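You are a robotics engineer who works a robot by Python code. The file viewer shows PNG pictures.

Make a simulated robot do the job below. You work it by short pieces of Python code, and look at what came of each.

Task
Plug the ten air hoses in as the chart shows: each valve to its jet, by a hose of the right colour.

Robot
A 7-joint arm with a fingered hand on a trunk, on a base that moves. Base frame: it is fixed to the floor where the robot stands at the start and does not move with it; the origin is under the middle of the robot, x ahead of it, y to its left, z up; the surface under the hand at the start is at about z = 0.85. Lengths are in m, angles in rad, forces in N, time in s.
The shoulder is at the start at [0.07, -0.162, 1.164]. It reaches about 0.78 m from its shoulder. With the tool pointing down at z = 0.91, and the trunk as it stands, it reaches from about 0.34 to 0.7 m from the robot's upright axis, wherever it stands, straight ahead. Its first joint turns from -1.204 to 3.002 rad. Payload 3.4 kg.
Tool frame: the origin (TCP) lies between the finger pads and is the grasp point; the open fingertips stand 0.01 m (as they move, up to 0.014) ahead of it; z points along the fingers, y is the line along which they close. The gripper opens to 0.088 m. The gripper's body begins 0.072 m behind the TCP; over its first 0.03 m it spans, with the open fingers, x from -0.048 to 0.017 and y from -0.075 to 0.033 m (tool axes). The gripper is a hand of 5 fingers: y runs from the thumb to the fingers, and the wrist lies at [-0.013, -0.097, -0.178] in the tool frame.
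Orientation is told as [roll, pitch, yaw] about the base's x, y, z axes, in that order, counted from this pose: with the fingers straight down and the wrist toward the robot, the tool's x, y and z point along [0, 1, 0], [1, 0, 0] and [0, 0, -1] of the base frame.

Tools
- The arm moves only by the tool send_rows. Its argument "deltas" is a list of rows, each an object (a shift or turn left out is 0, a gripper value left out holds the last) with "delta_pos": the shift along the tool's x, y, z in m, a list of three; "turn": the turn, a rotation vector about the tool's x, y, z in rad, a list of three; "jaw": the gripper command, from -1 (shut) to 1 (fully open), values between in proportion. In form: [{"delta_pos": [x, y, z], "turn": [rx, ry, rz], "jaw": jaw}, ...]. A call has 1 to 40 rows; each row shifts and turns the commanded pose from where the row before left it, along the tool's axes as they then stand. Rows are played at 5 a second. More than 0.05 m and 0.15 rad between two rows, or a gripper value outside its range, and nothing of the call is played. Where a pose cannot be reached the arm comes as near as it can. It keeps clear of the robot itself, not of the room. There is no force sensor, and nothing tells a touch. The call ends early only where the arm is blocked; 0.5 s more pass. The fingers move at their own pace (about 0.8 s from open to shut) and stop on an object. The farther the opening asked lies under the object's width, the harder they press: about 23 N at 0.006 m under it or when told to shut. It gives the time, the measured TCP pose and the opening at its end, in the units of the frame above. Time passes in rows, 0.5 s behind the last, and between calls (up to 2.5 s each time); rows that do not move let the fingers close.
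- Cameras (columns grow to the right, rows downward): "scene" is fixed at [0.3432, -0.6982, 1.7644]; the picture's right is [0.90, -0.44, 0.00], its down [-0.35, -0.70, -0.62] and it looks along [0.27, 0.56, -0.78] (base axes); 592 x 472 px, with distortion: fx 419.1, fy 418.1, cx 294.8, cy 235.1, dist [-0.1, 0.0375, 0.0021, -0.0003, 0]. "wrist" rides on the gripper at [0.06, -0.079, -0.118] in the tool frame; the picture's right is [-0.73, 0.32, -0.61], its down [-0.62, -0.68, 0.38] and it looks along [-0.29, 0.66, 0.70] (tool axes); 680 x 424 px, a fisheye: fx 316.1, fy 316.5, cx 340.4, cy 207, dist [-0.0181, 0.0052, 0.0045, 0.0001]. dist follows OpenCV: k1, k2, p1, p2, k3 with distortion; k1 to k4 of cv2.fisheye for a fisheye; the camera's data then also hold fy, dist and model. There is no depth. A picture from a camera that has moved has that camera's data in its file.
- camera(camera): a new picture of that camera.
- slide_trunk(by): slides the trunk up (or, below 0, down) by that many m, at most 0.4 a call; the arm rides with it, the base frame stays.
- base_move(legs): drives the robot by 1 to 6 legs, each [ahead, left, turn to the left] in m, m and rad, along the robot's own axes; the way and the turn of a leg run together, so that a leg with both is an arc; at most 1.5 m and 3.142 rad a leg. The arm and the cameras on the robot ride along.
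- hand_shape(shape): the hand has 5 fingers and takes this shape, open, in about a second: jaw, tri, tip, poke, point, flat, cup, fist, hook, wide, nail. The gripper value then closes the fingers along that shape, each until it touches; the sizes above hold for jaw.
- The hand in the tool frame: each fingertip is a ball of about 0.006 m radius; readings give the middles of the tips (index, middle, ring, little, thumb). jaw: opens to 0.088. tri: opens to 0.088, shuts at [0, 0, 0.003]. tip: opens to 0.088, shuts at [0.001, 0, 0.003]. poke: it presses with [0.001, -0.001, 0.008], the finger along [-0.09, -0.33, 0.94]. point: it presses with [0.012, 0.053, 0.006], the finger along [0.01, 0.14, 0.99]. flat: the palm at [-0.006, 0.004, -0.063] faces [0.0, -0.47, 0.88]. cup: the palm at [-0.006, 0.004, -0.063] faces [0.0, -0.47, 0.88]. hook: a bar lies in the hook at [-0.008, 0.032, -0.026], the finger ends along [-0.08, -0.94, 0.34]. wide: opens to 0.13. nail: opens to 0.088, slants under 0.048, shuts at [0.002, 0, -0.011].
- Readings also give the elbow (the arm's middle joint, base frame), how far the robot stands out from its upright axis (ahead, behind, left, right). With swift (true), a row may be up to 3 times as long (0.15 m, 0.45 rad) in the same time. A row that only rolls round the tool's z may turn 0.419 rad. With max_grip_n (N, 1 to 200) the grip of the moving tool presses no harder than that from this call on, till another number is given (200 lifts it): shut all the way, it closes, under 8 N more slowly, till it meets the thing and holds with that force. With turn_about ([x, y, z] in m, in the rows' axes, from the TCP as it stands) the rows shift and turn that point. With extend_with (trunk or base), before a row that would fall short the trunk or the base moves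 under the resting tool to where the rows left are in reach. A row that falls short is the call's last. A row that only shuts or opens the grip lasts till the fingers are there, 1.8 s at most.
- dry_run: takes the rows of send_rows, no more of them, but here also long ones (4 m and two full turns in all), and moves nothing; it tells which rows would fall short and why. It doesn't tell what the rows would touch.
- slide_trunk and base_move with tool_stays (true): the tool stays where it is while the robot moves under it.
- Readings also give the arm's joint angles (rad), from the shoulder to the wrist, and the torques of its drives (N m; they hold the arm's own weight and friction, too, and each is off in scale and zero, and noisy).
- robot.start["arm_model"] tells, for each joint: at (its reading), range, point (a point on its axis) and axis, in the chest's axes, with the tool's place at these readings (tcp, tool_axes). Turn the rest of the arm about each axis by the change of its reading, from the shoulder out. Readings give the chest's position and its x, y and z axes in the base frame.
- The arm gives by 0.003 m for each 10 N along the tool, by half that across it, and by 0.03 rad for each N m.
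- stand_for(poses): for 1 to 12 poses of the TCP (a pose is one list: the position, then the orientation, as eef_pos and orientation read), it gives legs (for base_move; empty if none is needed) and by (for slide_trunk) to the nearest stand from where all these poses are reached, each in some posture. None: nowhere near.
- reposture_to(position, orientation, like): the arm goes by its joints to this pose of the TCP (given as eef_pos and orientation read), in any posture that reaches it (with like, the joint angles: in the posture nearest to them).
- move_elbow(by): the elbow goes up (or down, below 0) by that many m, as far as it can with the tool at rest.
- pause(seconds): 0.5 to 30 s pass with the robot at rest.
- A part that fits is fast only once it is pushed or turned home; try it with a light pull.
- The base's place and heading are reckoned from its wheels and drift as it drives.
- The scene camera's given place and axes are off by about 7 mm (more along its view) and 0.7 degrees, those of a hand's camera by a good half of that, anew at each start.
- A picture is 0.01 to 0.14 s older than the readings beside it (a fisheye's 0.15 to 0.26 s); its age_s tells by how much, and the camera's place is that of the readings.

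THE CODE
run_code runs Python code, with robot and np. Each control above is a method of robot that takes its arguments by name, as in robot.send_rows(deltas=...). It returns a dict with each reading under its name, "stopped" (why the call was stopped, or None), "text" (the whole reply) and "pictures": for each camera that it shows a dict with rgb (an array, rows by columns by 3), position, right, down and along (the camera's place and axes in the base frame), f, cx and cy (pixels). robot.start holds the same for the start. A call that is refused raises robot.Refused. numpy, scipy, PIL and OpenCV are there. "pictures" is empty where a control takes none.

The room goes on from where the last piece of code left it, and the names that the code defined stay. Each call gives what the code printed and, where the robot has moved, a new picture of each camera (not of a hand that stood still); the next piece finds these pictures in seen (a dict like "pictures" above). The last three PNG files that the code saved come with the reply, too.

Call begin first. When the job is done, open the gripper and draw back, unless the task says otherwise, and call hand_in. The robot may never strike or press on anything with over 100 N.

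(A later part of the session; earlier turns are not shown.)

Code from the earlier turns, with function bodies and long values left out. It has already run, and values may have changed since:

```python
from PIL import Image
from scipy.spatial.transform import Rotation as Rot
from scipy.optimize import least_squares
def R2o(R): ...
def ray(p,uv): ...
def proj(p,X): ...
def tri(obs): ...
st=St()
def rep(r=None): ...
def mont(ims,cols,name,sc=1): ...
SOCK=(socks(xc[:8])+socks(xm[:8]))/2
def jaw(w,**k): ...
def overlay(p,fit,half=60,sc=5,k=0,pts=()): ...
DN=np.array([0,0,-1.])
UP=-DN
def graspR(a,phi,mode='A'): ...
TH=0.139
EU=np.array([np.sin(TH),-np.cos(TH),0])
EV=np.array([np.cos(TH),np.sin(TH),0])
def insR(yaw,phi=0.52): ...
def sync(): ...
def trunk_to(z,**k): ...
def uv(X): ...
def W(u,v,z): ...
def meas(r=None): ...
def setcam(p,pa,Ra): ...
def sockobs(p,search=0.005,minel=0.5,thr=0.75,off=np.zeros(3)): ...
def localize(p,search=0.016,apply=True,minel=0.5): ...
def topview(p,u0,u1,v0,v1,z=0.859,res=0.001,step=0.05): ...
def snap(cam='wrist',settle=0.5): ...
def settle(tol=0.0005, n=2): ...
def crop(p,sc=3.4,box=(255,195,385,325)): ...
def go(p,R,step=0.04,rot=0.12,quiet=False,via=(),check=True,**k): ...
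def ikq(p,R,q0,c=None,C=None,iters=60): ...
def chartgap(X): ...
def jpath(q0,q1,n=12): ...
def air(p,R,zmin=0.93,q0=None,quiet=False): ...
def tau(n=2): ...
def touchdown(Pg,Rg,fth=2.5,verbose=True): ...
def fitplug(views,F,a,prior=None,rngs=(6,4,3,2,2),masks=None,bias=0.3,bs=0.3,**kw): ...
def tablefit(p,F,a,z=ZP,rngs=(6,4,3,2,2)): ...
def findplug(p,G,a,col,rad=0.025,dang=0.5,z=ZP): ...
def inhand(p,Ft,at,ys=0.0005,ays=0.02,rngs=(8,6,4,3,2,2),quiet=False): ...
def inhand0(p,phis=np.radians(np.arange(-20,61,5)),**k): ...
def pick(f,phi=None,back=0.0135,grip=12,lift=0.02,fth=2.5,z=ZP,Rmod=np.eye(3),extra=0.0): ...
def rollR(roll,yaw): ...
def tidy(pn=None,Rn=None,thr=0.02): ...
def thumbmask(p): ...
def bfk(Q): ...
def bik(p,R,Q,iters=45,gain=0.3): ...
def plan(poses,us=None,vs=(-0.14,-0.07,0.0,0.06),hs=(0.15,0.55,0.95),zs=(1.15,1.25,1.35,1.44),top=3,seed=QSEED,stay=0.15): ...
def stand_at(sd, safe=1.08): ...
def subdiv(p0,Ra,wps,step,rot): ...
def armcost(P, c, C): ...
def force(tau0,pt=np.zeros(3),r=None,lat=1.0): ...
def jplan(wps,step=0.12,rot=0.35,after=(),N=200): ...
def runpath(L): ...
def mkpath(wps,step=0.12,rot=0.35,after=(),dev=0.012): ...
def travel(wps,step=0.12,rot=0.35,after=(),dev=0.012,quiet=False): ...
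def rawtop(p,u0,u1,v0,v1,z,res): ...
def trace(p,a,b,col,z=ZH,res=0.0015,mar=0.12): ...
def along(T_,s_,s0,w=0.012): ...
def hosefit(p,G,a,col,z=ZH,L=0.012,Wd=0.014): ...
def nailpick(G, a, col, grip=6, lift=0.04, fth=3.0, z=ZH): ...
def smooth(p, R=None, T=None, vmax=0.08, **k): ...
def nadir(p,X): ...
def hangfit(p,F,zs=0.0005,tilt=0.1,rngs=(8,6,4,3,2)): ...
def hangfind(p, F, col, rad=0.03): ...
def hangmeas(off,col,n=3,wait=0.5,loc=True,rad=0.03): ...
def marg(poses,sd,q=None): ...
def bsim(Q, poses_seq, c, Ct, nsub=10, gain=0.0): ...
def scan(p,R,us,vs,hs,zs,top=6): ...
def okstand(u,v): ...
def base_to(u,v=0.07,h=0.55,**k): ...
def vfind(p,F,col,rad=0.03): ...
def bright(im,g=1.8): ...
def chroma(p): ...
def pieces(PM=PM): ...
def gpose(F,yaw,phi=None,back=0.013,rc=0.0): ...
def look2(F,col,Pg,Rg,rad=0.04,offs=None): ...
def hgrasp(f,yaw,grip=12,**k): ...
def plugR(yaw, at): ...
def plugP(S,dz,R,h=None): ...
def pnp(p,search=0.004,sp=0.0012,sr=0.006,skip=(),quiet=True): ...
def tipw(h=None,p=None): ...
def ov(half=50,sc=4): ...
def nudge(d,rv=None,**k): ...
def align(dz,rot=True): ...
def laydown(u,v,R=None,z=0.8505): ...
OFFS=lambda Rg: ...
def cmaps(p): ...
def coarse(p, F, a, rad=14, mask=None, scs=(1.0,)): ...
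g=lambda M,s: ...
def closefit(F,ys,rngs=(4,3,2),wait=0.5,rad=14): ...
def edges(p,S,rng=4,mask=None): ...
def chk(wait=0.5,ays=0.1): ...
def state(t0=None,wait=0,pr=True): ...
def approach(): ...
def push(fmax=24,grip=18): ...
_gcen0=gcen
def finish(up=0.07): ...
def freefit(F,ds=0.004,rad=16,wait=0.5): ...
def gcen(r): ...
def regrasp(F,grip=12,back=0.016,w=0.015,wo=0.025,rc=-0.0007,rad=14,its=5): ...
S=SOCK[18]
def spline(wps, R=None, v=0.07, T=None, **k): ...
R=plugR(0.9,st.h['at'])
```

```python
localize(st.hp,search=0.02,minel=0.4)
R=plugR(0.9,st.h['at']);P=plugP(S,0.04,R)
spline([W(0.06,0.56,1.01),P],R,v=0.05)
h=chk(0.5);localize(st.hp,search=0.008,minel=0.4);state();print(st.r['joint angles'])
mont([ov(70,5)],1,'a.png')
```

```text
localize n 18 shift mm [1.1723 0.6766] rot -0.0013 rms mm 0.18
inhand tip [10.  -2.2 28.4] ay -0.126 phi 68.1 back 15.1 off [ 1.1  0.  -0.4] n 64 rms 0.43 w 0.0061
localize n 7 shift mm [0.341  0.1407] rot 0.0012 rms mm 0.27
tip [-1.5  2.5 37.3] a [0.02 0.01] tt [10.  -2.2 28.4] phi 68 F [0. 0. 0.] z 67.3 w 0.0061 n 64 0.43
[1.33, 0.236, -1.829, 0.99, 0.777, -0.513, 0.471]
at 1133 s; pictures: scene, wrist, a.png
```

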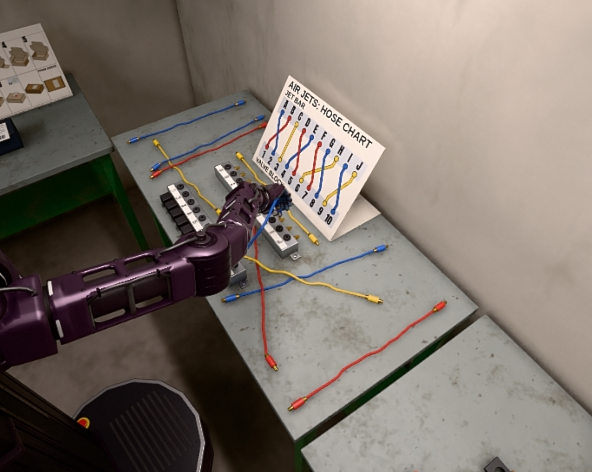

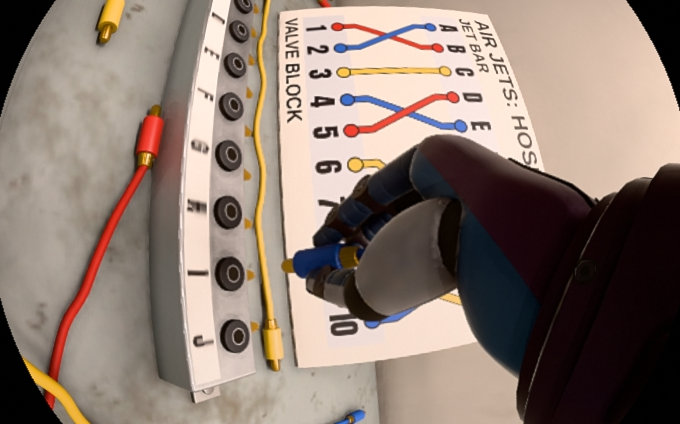

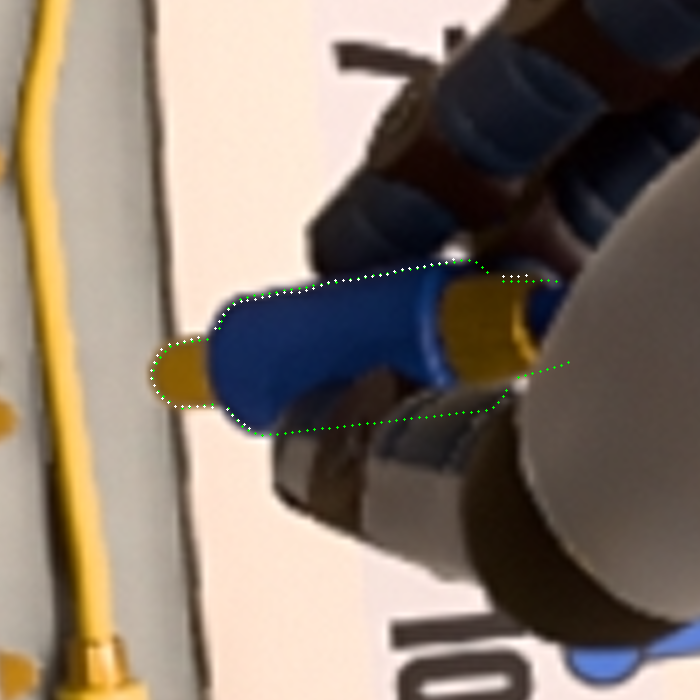

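```python
st.yoff=0.0
def gcen(r):
    c=_gcen0(r)
    return c+np.array([0,0.001+st.yoff,0]) if r['shape'] in('tri','jaw') else c
def insert(tries=3):
    S=SOCK[st.si];allims=[]
    for k in range(tries):
        allims.append(approach());ok,ims=push();allims+=ims[-3:]
        if ok or st.last!='rim': break
        # on the rim: the contact height gives the tip's depth along the view ray
        nudge(UP*0.002);st.nostem=False;d,F=state(st.t0);p=st.hp;rw=(tipw()[0]-p['position']);rw/=np.linalg.norm(rw)
        dl=float(np.clip((d[2]+0.0005)/-rw[2],-0.004,0.004));st.yoff+=dl*(p['fR'].T@rw)[1];print('ray correction mm',round(dl*1000,1))
        nudge(UP*0.007);state(wait=0.5)
    mont(allims[-8:],4,'a.png');return ok
def push(fmax=25,grip=18):
    S=SOCK[st.si];nudge(DN*0.001);st.t0=t0=tau();ims=[];st.nostem=True;hard=False;log=[];st.last='?'
    for k in range(19):
        nudge(DN*0.002);d,F=state(t0,pr=False);log.append((round(-d[2]*1000,1),round(F[2],1),round((st.hp['fp'][2]-S[2])*1000,1),int(np.degrees(st.h['phi']))))
        if k%4==1: ims.append(ov())
        if not hard and F[2]>5:
            if -d[2]<0.0012 and F[2]>7: st.last='rim';break
            if -d[2]>0.002: st.r=robot.send_rows(deltas=[{'jaw':-1}],max_grip_n=grip);hard=True
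        if np.hypot(*d[:2])>0.006: st.last='off';break
        if F[2]>fmax or (-d[2]>0.011 and F[2]>18.5): break
    print('depth/F/z/phi',' '.join('%g/%g/%g/%d'%l for l in log),st.last,'tip',np.round(uv(d)*1000,1),'F',np.round(F,1))
    ims.append(ov());return -d[2]>0.0105 and st.last=='?',ims
print(insert())
```

```text
tip [ 0.9 -0.8  7.8] a [ 0.   -0.05] tt [10.5 -2.9 27.5] phi 66 F [0. 0. 0.] z 37.3 w 0.0061 n 56 0.26
tip [-0.5 -0.2  2.6] a [ 0.   -0.01] tt [10.6 -3.2 27. ] phi 66 F [0. 0. 0.] z 31.7 w 0.0061 n 54 0.33
pnp: only 1
pnp: only 1
depth/F/z/phi -0.9/0.5/30.9/74 2.7/0.6/28.5/75 2.8/3.6/27.9/74 3.8/5.2/26.9/74 5.4/4.2/24.2/70 5.7/4.5/23.5/70 7.6/7.1/21.8/71 7.6/7.7/20.6/75 7.6/11.1/19.9/75 7.8/13.3/19.6/75 8.6/15/19.4/73 12.5/14.2/16/71 12.1/18.2/16.1/70 12.9/16.9/14.4/71 13.3/19.7/13.4/71 ? tip [ -0.2   4.2 -13.3] F [-1.8 -2.3 19.7]
True
at 1147 s; pictures: scene, wrist, a.png
```

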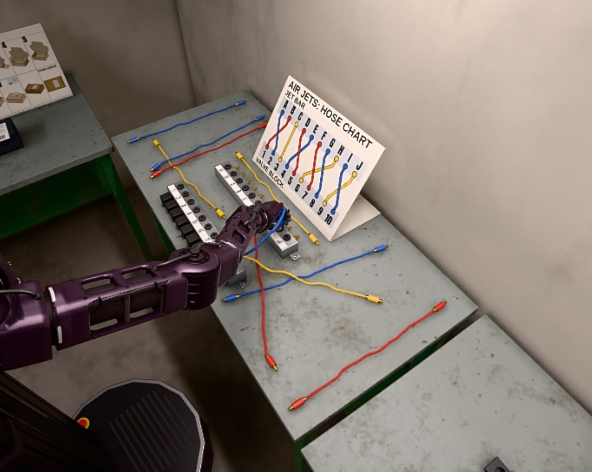

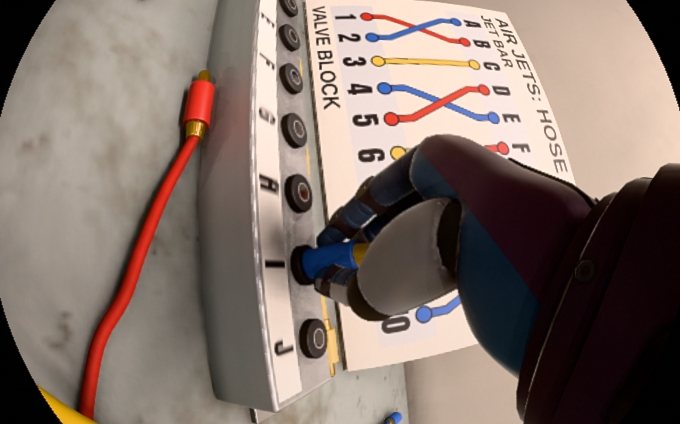

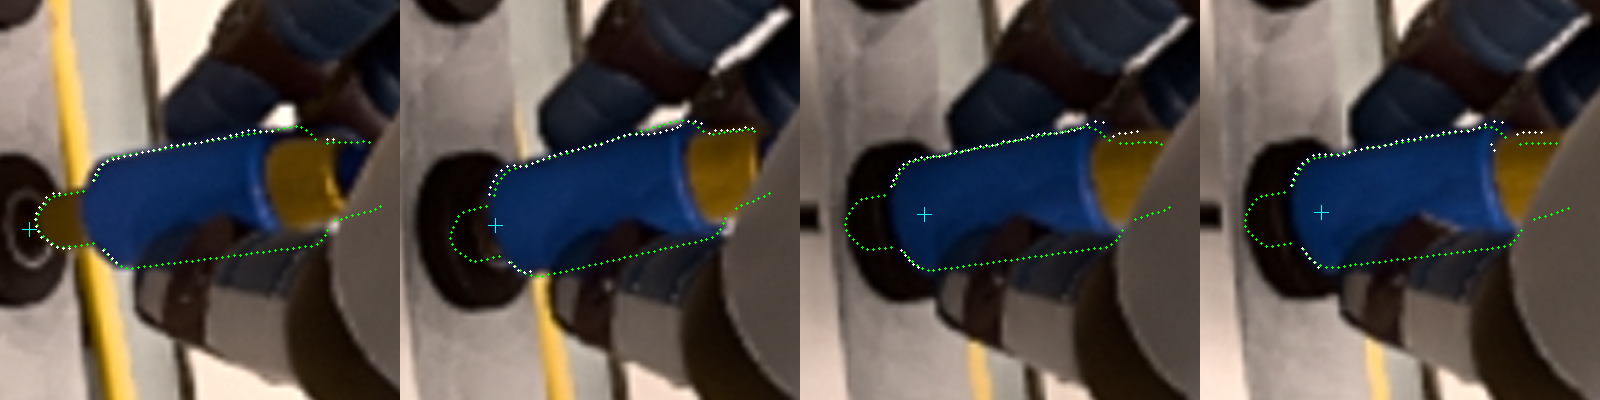

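```python
def pnp(p,search=0.004,sp=0.0012,sr=0.006,skip=(),quiet=True):
    ob=[o for o in sockobs(p,search,0.25,0.68) if o[0] not in skip]
    if len(ob)<1: print('pnp: none');return None
    I=[o[0] for o in ob];U=np.array([o[1] for o in ob]);P0,R0=p['fp'].copy(),p['fR'].copy();q=dict(p);st.npnp=len(I)
    def res(x):
        setcam(q,P0+x[:3],Rot.from_rotvec(x[3:]).as_matrix()@R0)
        return np.r_[(proj(q,SOCK[I])-U).ravel()/0.25,x[:3]/sp,x[3:]/sr]
    f=least_squares(res,np.zeros(6),loss='soft_l1',x_scale=0.001);x=f.x
    setcam(p,P0+x[:3],Rot.from_rotvec(x[3:]).as_matrix()@R0)
    if not quiet: print('pnp',I,np.round(x*1000,1),'rms',round(np.sqrt(np.mean(f.fun[:-6]**2))*0.25,2))
    return x
im=finish(0.06)
smooth(st.p+UP*0.05-EU*0.06-EV*0.03,T=2.5);p=snap(settle=1.5)
mont([im],1,'a.png')
```

```text
tip [ -0.2   0.9 -12.7] a [-0.01  0.07] tt [ 9.6 -0.9 27.4] phi 69 F [-1.1 -2.4 -4.2] z 16.1 w 0.005 n 50 0.27
pull -4.2 N depth 12.7 HELD
seat: face over collar mm -0.7 n 79 0.29
at 1160 s; pictures: scene, wrist, a.png
```

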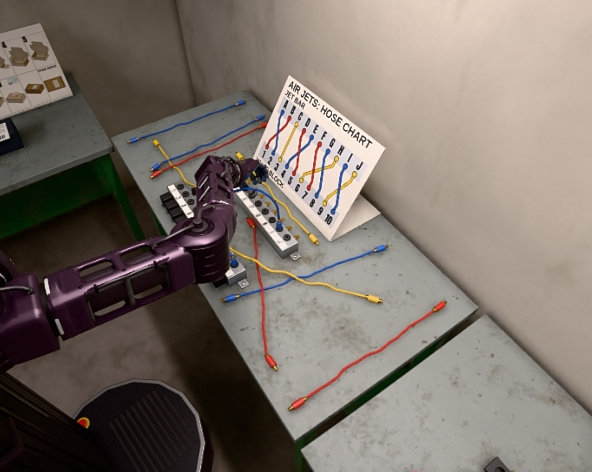

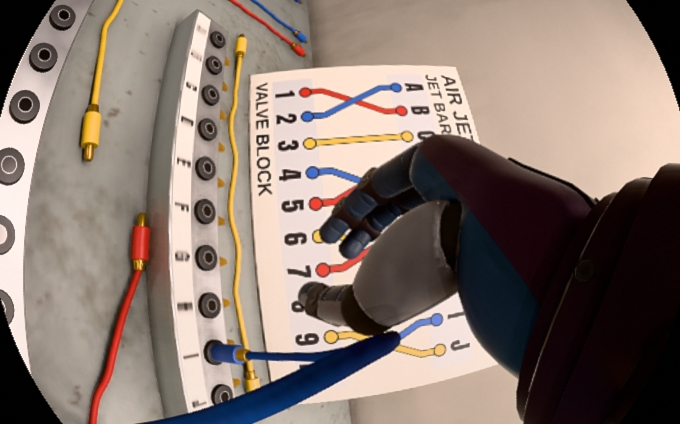

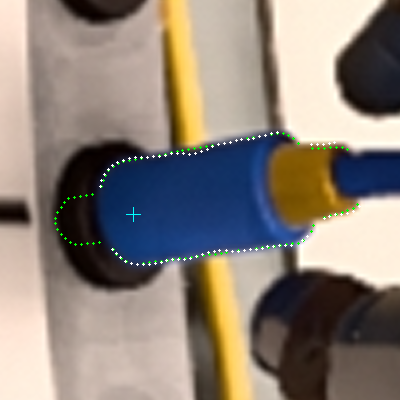

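```python
smooth(st.p-EU*0.05,T=2.0);p1=snap(settle=0.5)
smooth(st.p-EU*0.05+UP*0.04-EV*0.02,T=2.0);p=snap(settle=1.5)
mont([p1],1,'a.png');print(uv(st.p))
```

```text
[-0.053   0.5575  1.0622]
at 1167 s; pictures: scene, wrist, a.png
```

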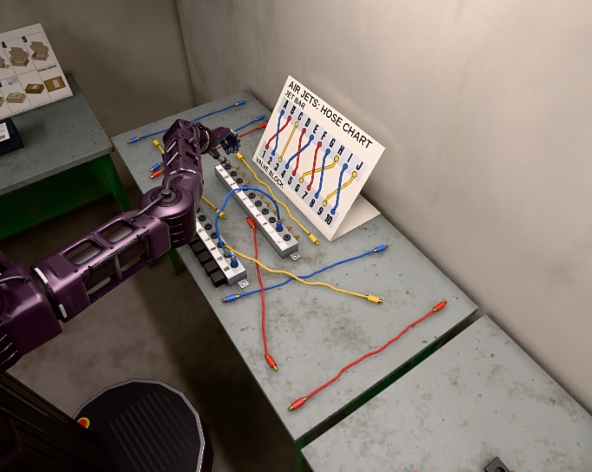

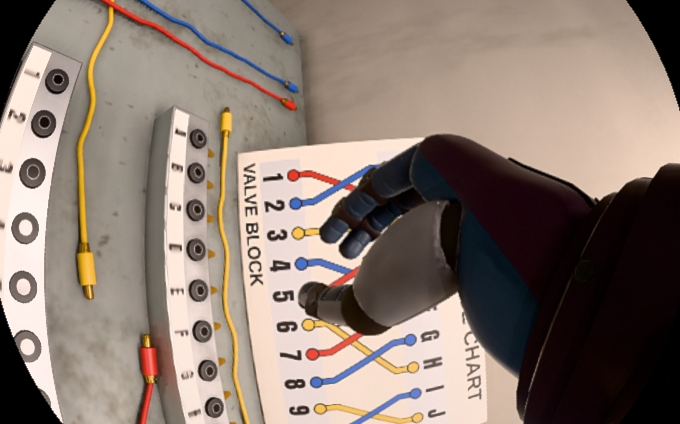

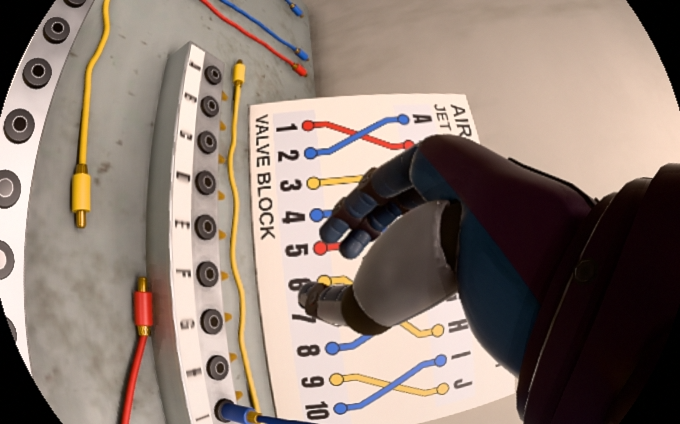

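```python
st.col='y'
ps=snap('scene',0)
T_,s_=trace(ps,(0.388,0.692),(0.2,0.525),'y');G,d=along(T_,s_,0.04);print(uv(G),uv(d),s_[-1])
a=d;Rg=graspR(a,0,'B');print('yaw',R2o(Rg)[2]-TH)
sd,qs=plan([(G+UP*0.1,Rg),(G,Rg),(W(0.40,0.45,0.95),rollR(0,0.1)),(W(0.32,0.28,0.9),rollR(0,-0.4)),(W(0.28,0.27,0.76),rollR(0,-0.4))],us=np.arange(-0.1,0.45,0.08),vs=(-0.14,-0.07,0,0.06),hs=(-0.6,-0.3,0,0.3,0.6),zs=(1.25,1.35,1.44),top=5)
Image.fromarray(topview(ps,-0.05,0.6,0.33,0.9,res=0.001)).save('a.png')
```

```text
[0.3572 0.6629 0.8545] [-0.7595 -0.6505 -0.    ] 0.25858050430144097
yaw 0.7082188268316628
stand [0.22 0.06 0.3  1.35] m 0.2 [[0.8, 0.8, -1.0, 1.2, 1.2, -0.8, -0.3], [-0.6, 0.1, -0.5, 1.7, -0.9, -1.0, 1.5]]
stand [0.22 0.   0.6  1.35] m 0.18 [[0.6, 1.0, -0.8, 1.1, 1.5, -0.7, -0.5], [-0.6, 0.1, -0.3, 1.7, -0.8, -1.0, 1.5]]
stand [0.14 0.06 0.3  1.35] m 0.16 [[0.8, 0.9, -0.9, 1.1, 1.5, -0.8, -0.6], [-0.6, 0.3, -0.4, 1.7, -0.8, -0.9, 1.6]]
stand [0.22 0.06 0.6  1.35] m 0.16 [[0.4, 1.2, -0.8, 1.4, 1.3, -0.6, -0.2], [-0.7, 0.1, -0.4, 1.7, -0.9, -1.0, 1.7]]
stand [0.3  0.   0.6  1.35] m 0.16 [[0.7, 0.9, -0.9, 1.1, 1.2, -0.7, -0.2], [-0.4, -0.1, -0.4, 1.6, -0.9, -1.1, 1.6]]
at 1167 s; pictures: a.png
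```

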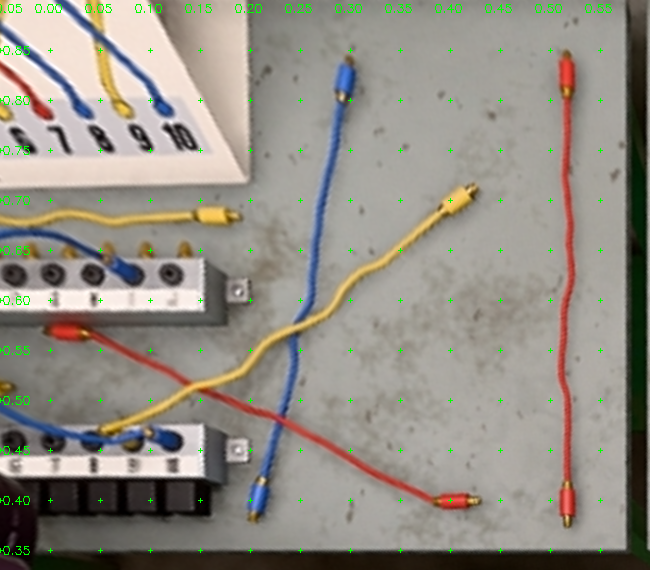

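```python
smooth(W(-0.03,0.45,1.15),T=2.5)
st.r=robot.hand_shape(shape='nail');jaw(0.018)
stand_at([0.22,-0.02,0.4,1.36],safe=1.17)
go(W(0.33,0.55,1.17),Rg,step=0.04,rot=0.1)
go(G+UP*0.07,Rg)
nailpick(G,a,'y',lift=0.07)
```

```text
base u,v,h [ 0.22  -0.025  0.396] stop None
t 1179.1 uvz [0.3313 0.5475 1.1678] err [-2.3 -1.6 -2.2] w 0.0183 q [ 1.57  1.18 -1.62  1.82  1.42 -0.89  0.24]
DRY: would fall short: row 1 (row 1: the arm is stretched; short by 0.006 m and 0.0 rad; the last pose is in reach with the trunk moved by -0.15 m; with extend_with the robot looks for a place from which the rows are in reach)
Traceback (most recent call last):
  File "code140", line 5, in <module>
    go(G+UP*0.07,Rg)
    ~~^^^^^^^^^^^^^^
  File "code28", line 10, in go
    print('DRY:',d['text'].split('\n')[0]); raise RuntimeError('unreachable')
                                            ^^^^^^^^^^^^^^^^^^^^^^^^^^^^^^^^^
RuntimeError: unreachable
at 1179 s; pictures: scene, wrist
```

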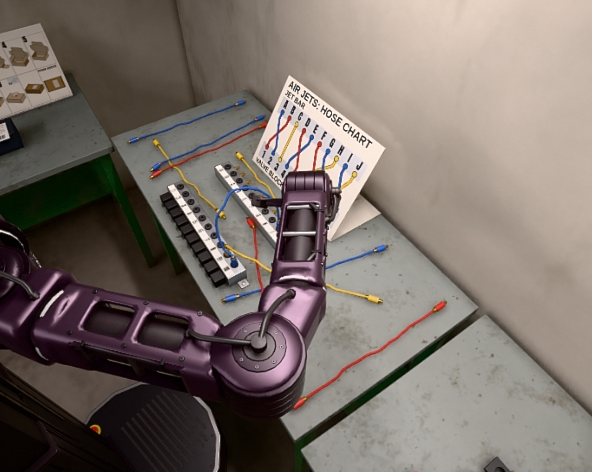

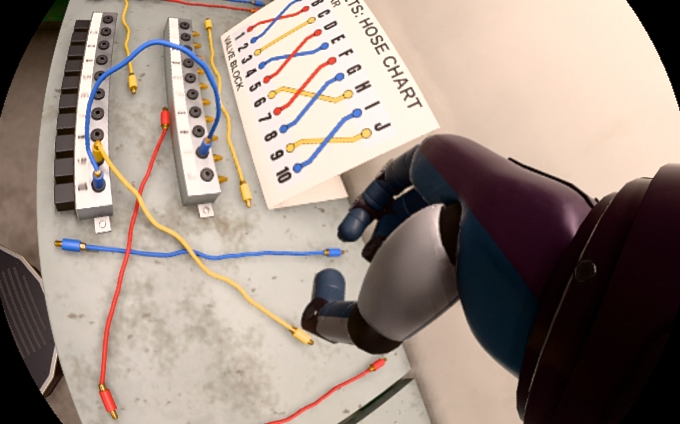

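```python
base_to(0.22,0.05,0.4);trunk_to(1.31)
go(G+UP*0.07,Rg)
nailpick(G,a,'y',lift=0.07)
```

```text
base u,v,h [0.22  0.052 0.394] stop None
t 1183.7 uvz [0.3575 0.6627 0.9226] err [-0.1 -0.4 -1.9] w 0.0183 q [ 1.14  0.96 -1.66  1.31  1.52 -0.44 -0.13]
hose [0.3586 0.6612 0.8545] [-0.7614 -0.6483  0.    ] 0.0081 48
dy -0.9 32
touch [(-2.6, 1.6), (-3.4, 1.0), (-4.2, 2.5), (-5.0, 4.5)] z 0.845
w 0.0016 0.0011 [ 0.0041  0.0059 -0.0098  0.0018 -0.0092 -0.011 ]
at 1200 s; pictures: scene, wrist, a.png
```

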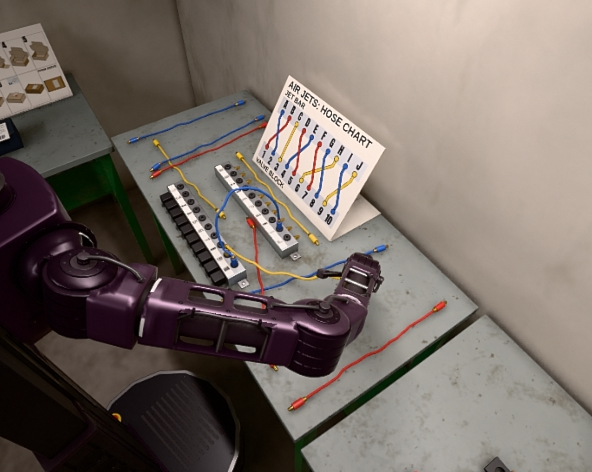

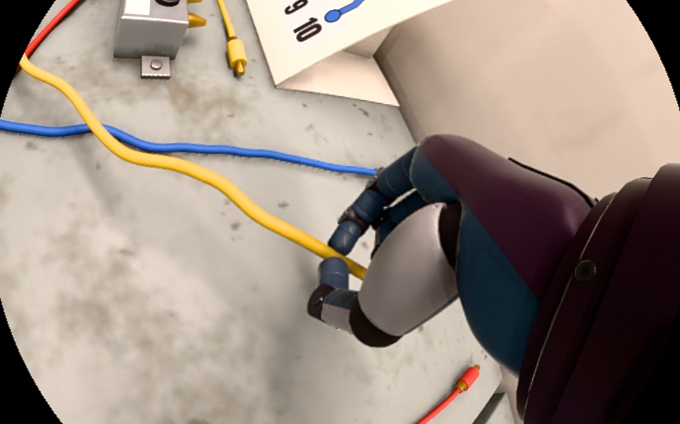

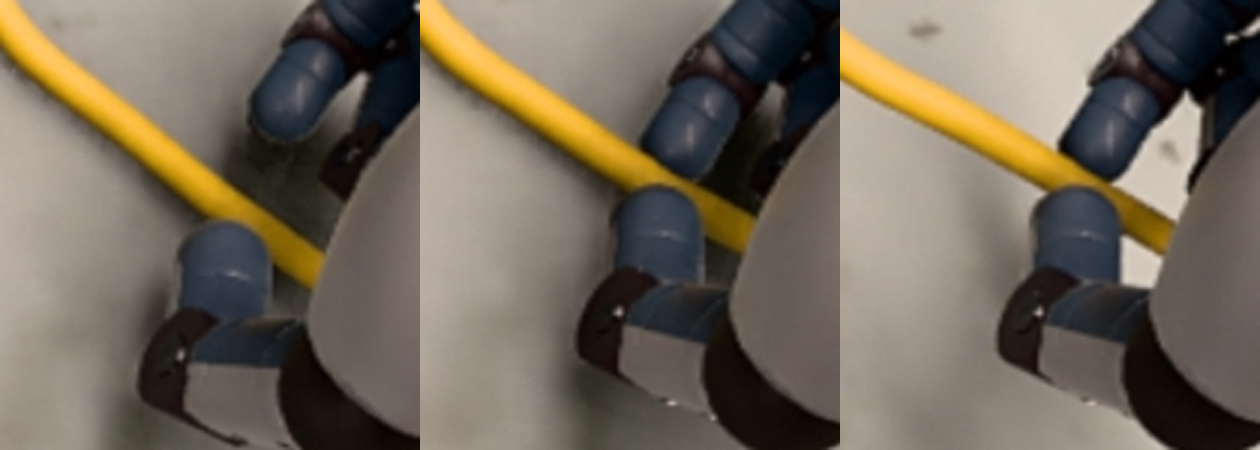

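```python
spline([W(0.395,0.57,0.94),W(0.40,0.48,0.95)],rollR(0,0.3),v=0.06)
base_to(0.16,-0.15,0.2,tool_stays=True)
spline([W(0.39,0.39,0.95),W(0.34,0.29,0.93)],rollR(0,-0.2),v=0.06)
p=snap();print(st.r['joint angles'],st.r['grip_width'])
```

```text
base u,v,h [ 0.163 -0.145  0.201] stop None
[0.922, 1.023, -1.578, 2.143, 0.293, -1.295, 1.656] 0.0008
at 1218 s; pictures: scene, wrist
```

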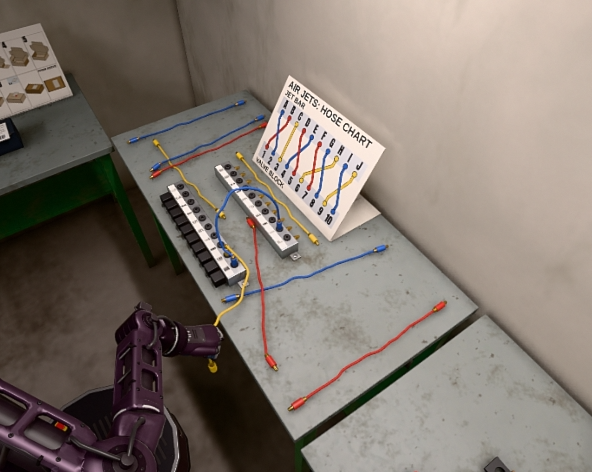

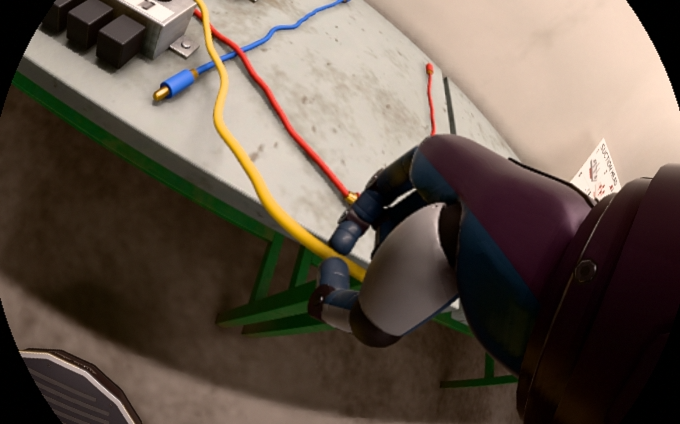

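```python
spline([W(0.32,0.275,0.86),W(0.30,0.275,0.80)],v=0.05)
jaw(0.035);smooth(st.p+UP*0.06-EV*0.02,T=2);p=snap(settle=2)
```

```text
at 1228 s; pictures: scene, wrist
```

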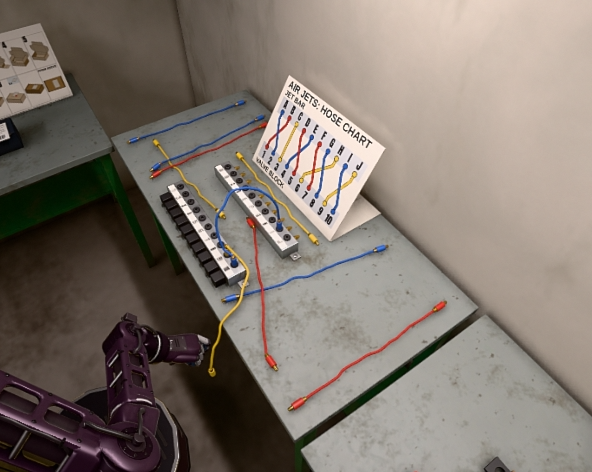

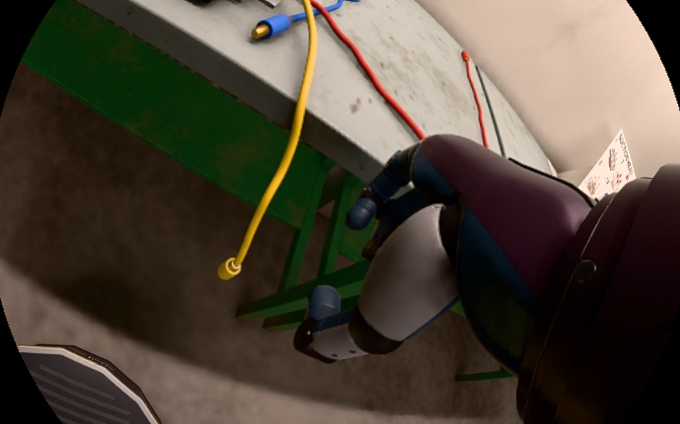

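```python
ps=snap('scene',0)
X,e=tri([(p,np.array([229,269.])),(ps,np.array([212,373.]))]);print(uv(X),e)
Fh=X-UP*0.013
Pg,Rg=gpose(Fh,1.57,1.0)
plan([(Pg+UP*0.1-EV*0.05,Rg),(Pg,Rg)],vs=(-0.3,-0.22,-0.14),hs=(0.0,0.2,0.4,0.65),zs=(1.1,1.2,1.3),top=3)
for yaw in (1.57,1.9):
    R=insR(yaw,1.2);S=SOCK[19]
    plan([(W(0.3,0.55,1.0),R),(S+UP*0.09,R),(S+UP*0.01,R)],us=np.arange(0.1,0.6,0.08),top=3,vs=(-0.14,-0.07,0,0.06),hs=(0.0,0.22,0.45,0.7,0.95),zs=(1.2,1.3,1.4))
```

```text
[0.2906 0.2837 0.7041] [2.5788150932953364, 0.9438056407549151]
stand [ 0.0906 -0.22    0.2     1.2   ] m 0.5 [[0.5, 1.2, -1.1, 1.8, 1.6, -0.4, -1.5], [0.3, 0.7, -0.6, 1.2, 1.6, -0.7, -2.0]]
stand [ 0.0906 -0.14    0.      1.2   ] m 0.53 [[0.6, 1.1, -1.3, 2.0, 1.3, -0.4, -1.2], [0.4, 0.8, -1.0, 1.5, 1.6, -0.5, -1.9]]
stand [ 0.1906 -0.22    0.      1.2   ] m 0.63 [[0.7, 0.7, -1.3, 1.8, 1.0, -0.6, -0.9], [0.6, 0.5, -1.2, 1.2, 1.4, -0.5, -1.6]]
stand [0.18 0.   0.22 1.3 ] m 0.55 [[1.0, 0.9, -1.2, 1.6, 1.6, -0.9, -1.1], [1.0, 0.3, -1.1, 0.9, 1.4, -0.8, -1.3]]
stand [ 0.18 -0.07  0.45  1.3 ] m 0.49 [[0.9, 1.0, -1.0, 1.4, 1.7, -0.9, -1.3], [1.0, 0.3, -0.8, 0.5, 1.5, -0.9, -1.6]]
stand [0.18 0.06 0.22 1.3 ] m 0.53 [[0.9, 1.0, -1.1, 1.9, 1.4, -0.8, -0.9], [0.9, 0.5, -1.2, 1.3, 1.2, -0.7, -0.9]]
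stand [0.26 0.06 0.22 1.3 ] m 0.51 [[1.0, 0.8, -1.3, 1.8, 1.6, -0.9, -1.2], [1.0, 0.2, -1.2, 1.0, 1.5, -0.9, -1.4]]
stand [0.18 0.06 0.22 1.4 ] m 0.51 [[0.7, 0.9, -1.1, 1.5, 1.7, -0.9, -1.7], [0.8, 0.1, -1.0, 0.6, 1.6, -0.9, -2.0]]
stand [0.18 0.06 0.45 1.3 ] m 0.52 [[0.6, 1.3, -0.9, 1.8, 1.9, -0.9, -1.5], [0.8, 0.7, -1.1, 1.4, 1.6, -0.8, -1.4]]
at 1228 s; pictures: none, as the robot has not moved
```

```python
def viewfit(F,rad=25,ds=0.015,wait=0.5,scs=(0.9,1,1.1)):
    p=snap(settle=wait);M=thumbmask(p);F1,sc_=coarse(p,F,DN,rad,M,scs)
    f=fitplug([p],F1,DN,prior=lambda F_,a:np.array([(F_-F)@ray(p,proj(p,F1))[0]/ds,a[0]/0.01,a[1]/0.01])*2,rngs=(5,4,3,2),masks=[M]);f['p']=p;f['sc']=sc_
    print('view',uv(f['F']),'n',f['n'],round(f['rms'],2),'bias',round(f['bias'],2),'sc',round(sc_,2))
    if f['n']<30 or sc_<0.3: mont([bright(overlay(p,f,90,3),1.4)],1,'a.png');raise RuntimeError('plug not seen')
    return f
def hanggrasp(F,yaw=1.57,phi=0.93,back=0.016,rc=-0.001,rad=30):
    st.yoff=0.0;st.nostem=False
    Pg,Rg=gpose(F,yaw,phi,back,rc);y=Rg[:,1];hx=np.cross(y,DN);hx*=np.sign(hx@Rg[:,0])
    go(Pg+hx*0.05+UP*0.035+y*0.04,Rg,step=0.025,rot=0.1,quiet=True);fa=viewfit(F,rad)
    Pg,Rg=gpose(fa['F'],yaw,phi,back,rc)
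    smooth(Pg+hx*0.035+UP*0.04-y*0.04,T=2);fb=viewfit(fa['F'],20)
    vs=[fa['p'],fb['p']];X,e=tri([(f['p'],proj(f['p'],f['F'])[0]) for f in (fa,fb)]);X=X*0.6+0.2*(fa['F']+fb['F']);print('tri',uv(X),np.round(e,1))
    mont([bright(overlay(f['p'],f,65,3),1.4) for f in (fa,fb)],2,'b.png')
    Pg,Rg=gpose(X,yaw,phi,back,rc)
    spline([Pg+hx*0.035+UP*0.012,Pg+hx*0.008],T=2.4);f=freefit(X,ds=0.002)
    Pg,Rg=gpose(f['F'],yaw,phi,back,rc);smooth(Pg-(f['p']['fp']-st.p)*0.7,T=1.2)
    return regrasp(f['F'],rc=rc,back=back)
st.r=robot.hand_shape(shape='jaw');jaw(0.03)
go(W(0.30,0.20,0.88),insR(1.0,1.2),step=0.03,rot=0.12)
base_to(0.24,-0.24,0.1,tool_stays=True);trunk_to(1.22)
print(hanggrasp(Fh,1.57,1.03))
```

```text
t 1232.8 uvz [0.2985 0.1979 0.8805] err [-2.3  1.2  0.5] w 0.0303 q [ 0.96  1.06 -2.05  2.22 -0.25 -0.84  0.96]
base u,v,h [ 0.237 -0.24   0.092] stop None
view [0.2904 0.284  0.693 ] n 95 0.29 bias 0.55 sc 0.87
view [0.2924 0.283  0.6942] n 85 0.47 bias 0.58 sc 0.79
tri [0.2905 0.2851 0.6923] [0.1 0.1]
plug [0.2909 0.2842 0.693 ] tilt [-0. -0.] n 62 0.34 bias 0.54 sc 0.62 tool [-6.2 -0.4  4.6]
narrow err [ 0.   3.  -1.3] tilt [0.01 0.02] 73 0.3 0.63 0.68
   free y 1.3 bias 0.79 86
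narrow err [ 0.   1.1 -0.6] tilt [0.06 0.04] 74 0.2 0.74 0.59
inhand tip [11.6 -3.3 29.4] ay -0.136 phi 66.7 back 17.9 off [ 1.7 -0.2 -0.7] n 77 rms 0.32 w 0.0061
[[0.0052, 0.0114, 0.0039], [-0.01, 0.0096, 0.0035], [-0.0014, -0.0105, 0.0016]]
True
at 1257 s; pictures: scene, wrist, b.png, a.png
```

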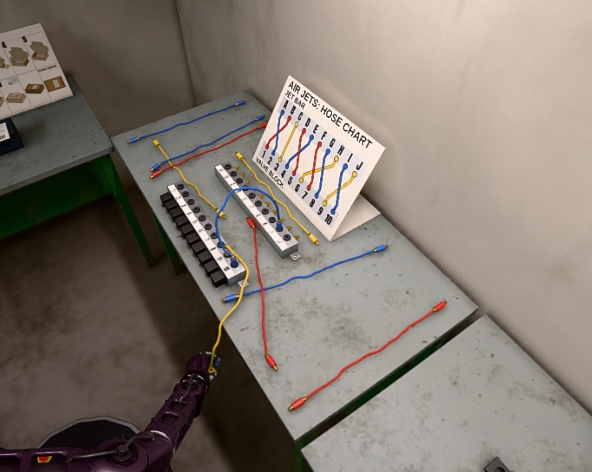

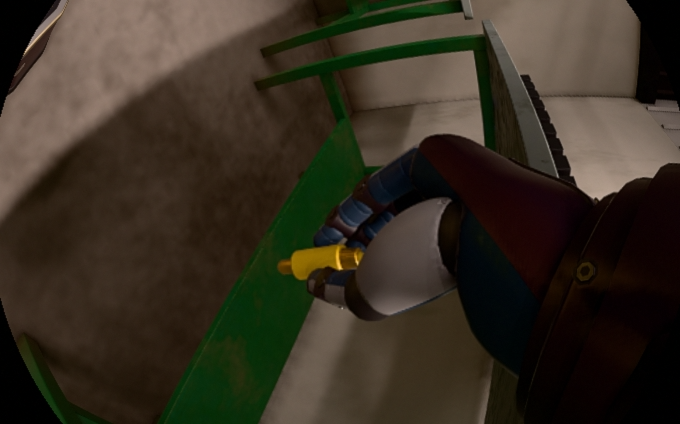

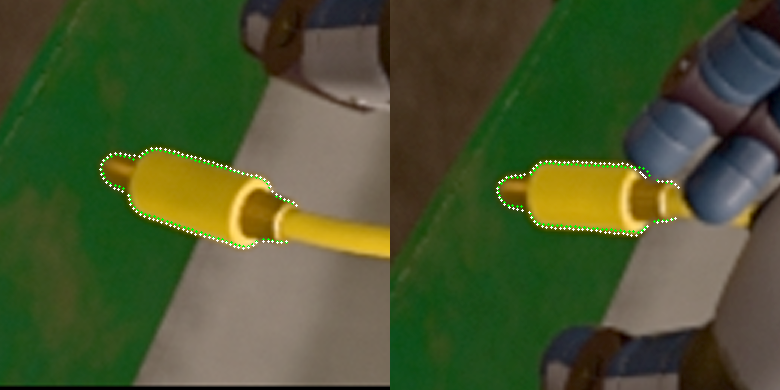

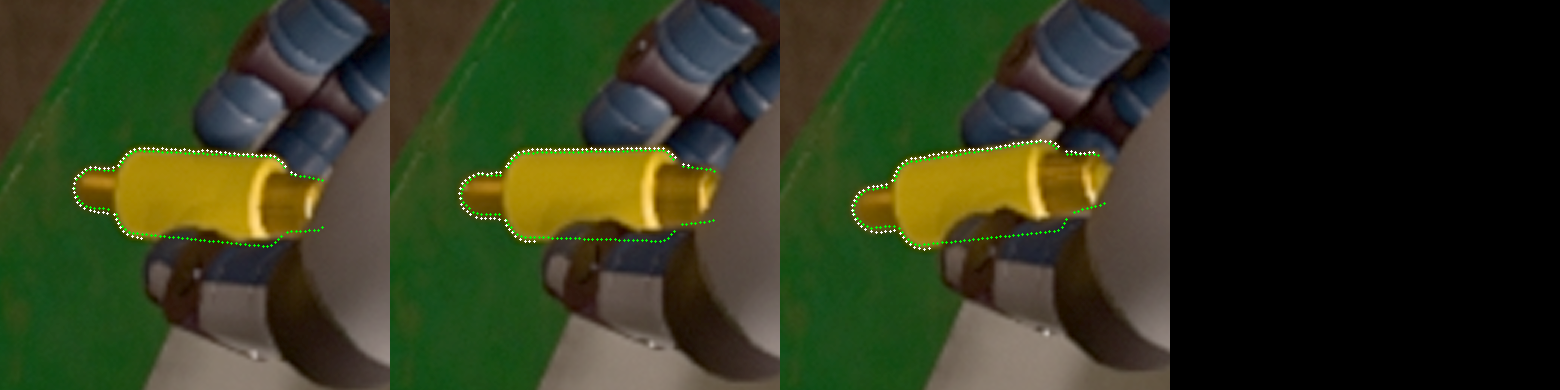

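```python
st.si=19;S=SOCK[19]
spline([W(0.30,0.255,0.78),W(0.30,0.25,0.87)],v=0.06)
trunk_to(1.32);h=chk(0)
R=plugR(1.35,st.h['at'])
spline([W(0.27,0.32,1.05),W(0.23,0.42,1.10)],R,v=0.06)
h=chk(0.5);print(st.r['joint angles'])
```

```text
inhand tip [10.1 -3.3 30.2] ay -0.157 phi 69.0 back 17.9 off [ 1.2 -0.  -0.5] n 77 rms 0.33 w 0.0058
inhand tip [ 9.4 -3.  30.8] ay -0.147 phi 70.8 back 18.0 off [ 1.5  0.  -0.5] n 72 rms 0.46 w 0.0058
[1.836, 0.126, -2.484, 1.054, 0.234, 0.38, 1.358]
at 1267 s; pictures: scene, wrist
```

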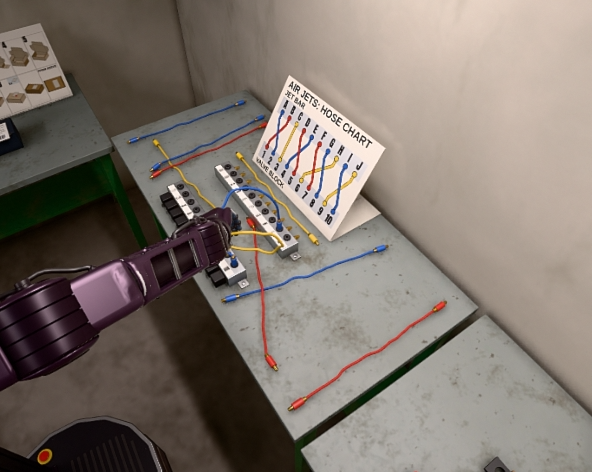

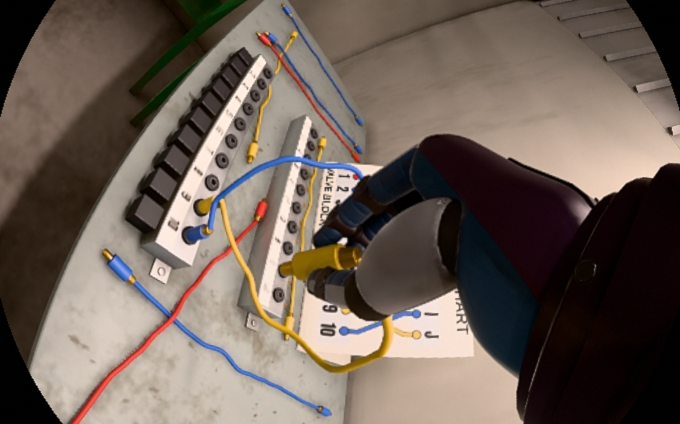

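```python
print(st.r['elbow'],uv(np.array(st.r['elbow'])))
st.r=robot.move_elbow(by=0.2);print(st.r['joint angles'],st.r['elbow'],st.r['stopped'])
base_to(0.22,-0.01,0.25,tool_stays=True);print(st.r['joint angles'],st.r['elbow'])
h=chk(0.5);localize(st.hp,search=0.02,minel=0.4)
```

```text
[0.1947, -0.4168, 1.3715] [0.4398 0.1351 1.3715]
[1.859, 0.094, -2.56, 1.054, 0.412, 0.396, 1.241] [0.1956, -0.4043, 1.3797] None
base u,v,h [ 0.219 -0.012  0.257] stop None
[2.047, 0.791, -2.423, 2.375, 0.281, -0.513, 1.061] [0.3938, -0.505, 1.403]
inhand tip [ 7.5 -1.7 32.4] ay -0.109 phi 73.7 back 18.4 off [ 0.8  0.1 -0.2] n 65 rms 0.46 w 0.0044
localize n 10 shift mm [-2.5705  2.5021] rot 0.002 rms mm 0.23
at 1274 s; pictures: scene, wrist
```

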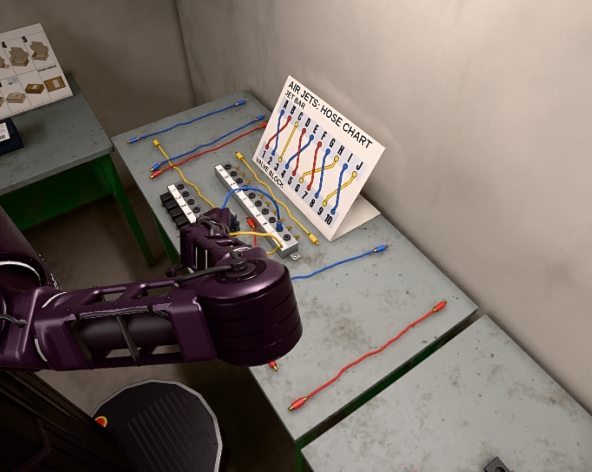

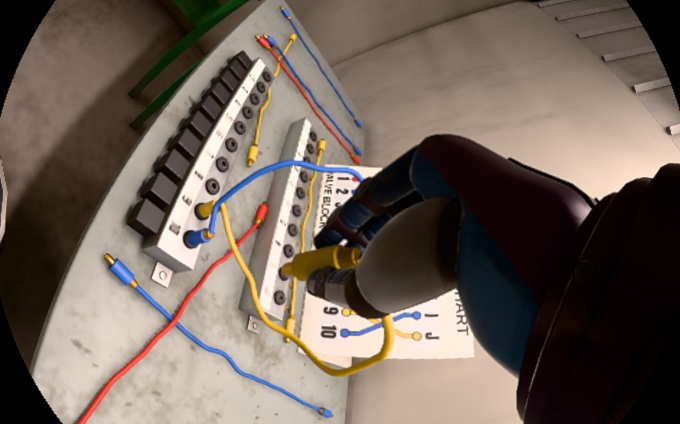

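```python
R=plugR(1.15,st.h['at']);P=plugP(S,0.03,R)
spline([W(0.20,0.53,1.07),P+UP*0.03+EU*0.01,P],R,v=0.06)
h=chk(0.5);localize(st.hp,search=0.008,minel=0.3);state();print(st.r['joint angles'])
mont([ov(70,5)],1,'a.png')
```

```text
inhand tip [ 6.6 -1.9 32.8] ay -0.114 phi 75.7 back 19.3 off [ 0.3  0.  -0.1] n 62 rms 0.24 w 0.0044
localize n 9 shift mm [0.1334 0.8373] rot -0.0007 rms mm 0.2
tip [ 0.8  0.3 29.9] a [0.02 0.03] tt [ 6.6 -1.8 32.9] phi 76 F [0. 0. 0.] z 63.2 w 0.0044 n 62 0.25
[1.557, 0.195, -2.407, 1.141, 0.74, -0.056, 0.899]
at 1279 s; pictures: scene, wrist, a.png
```

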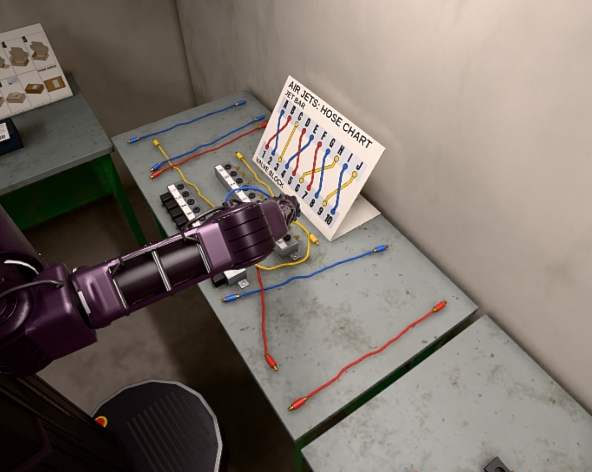

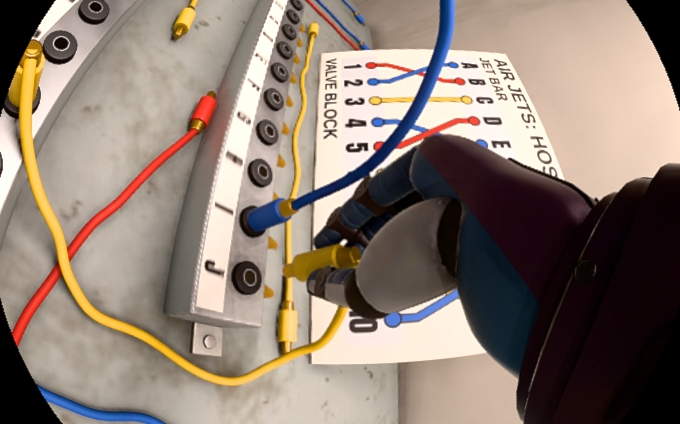

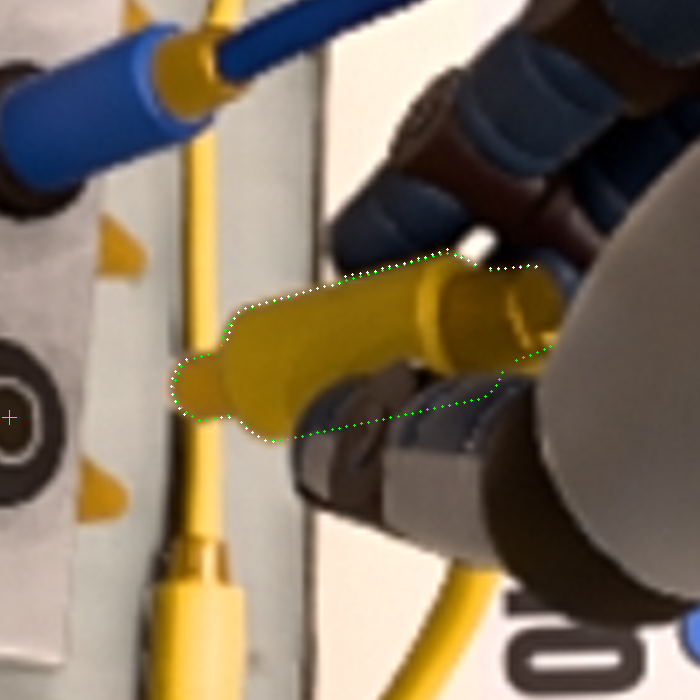

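```python
ok=insert();print(ok)
if ok:
    im=finish(0.05);mont([im],1,'b.png')
```

```text
tip [-0.6  0.2  7.3] a [ 0.   -0.01] tt [ 6.8 -1.9 32.8] phi 75 F [0. 0. 0.] z 40.8 w 0.0044 n 65 0.29
tip [ 0.7 -0.2  2.6] a [ 0.01 -0.01] tt [ 6.9 -2.1 32.8] phi 75 F [0. 0. 0.] z 36.1 w 0.0044 n 66 0.37
tip [ 0.5 -0.5  2.8] a [ 0.01 -0.01] tt [ 6.9 -2.2 32.8] phi 75 F [0. 0. 0.] z 36.4 w 0.0044 n 66 0.37
tip [-0.4  0.3  3.2] a [ 0.01 -0.01] tt [ 6.9 -2.1 32.8] phi 75 F [0. 0. 0.] z 36.7 w 0.0044 n 65 0.39
pnp: none
depth/F/z/phi -0.2/0.3/33.8/77 -0.1/0.1/33.7/77 2.8/2.1/30.8/75 4/3.3/29.1/76 3.5/4.9/28.7/78 4.5/6/27.7/79 5.7/7.4/25.7/78 5.7/10.6/25.5/77 6.2/13.5/25.3/78 6.3/15.9/24.9/78 6.8/19.1/23.9/78 7.3/21/23.5/79 11.3/15.6/17.7/81 8/17.1/17.7/79 8.9/14.4/13.7/81 9.4/16.7/11.6/84 off tip [-2.5  6.4 -9.4] F [ 4.1 -2.6 16.7]
False
at 1294 s; pictures: scene, wrist, a.png
```

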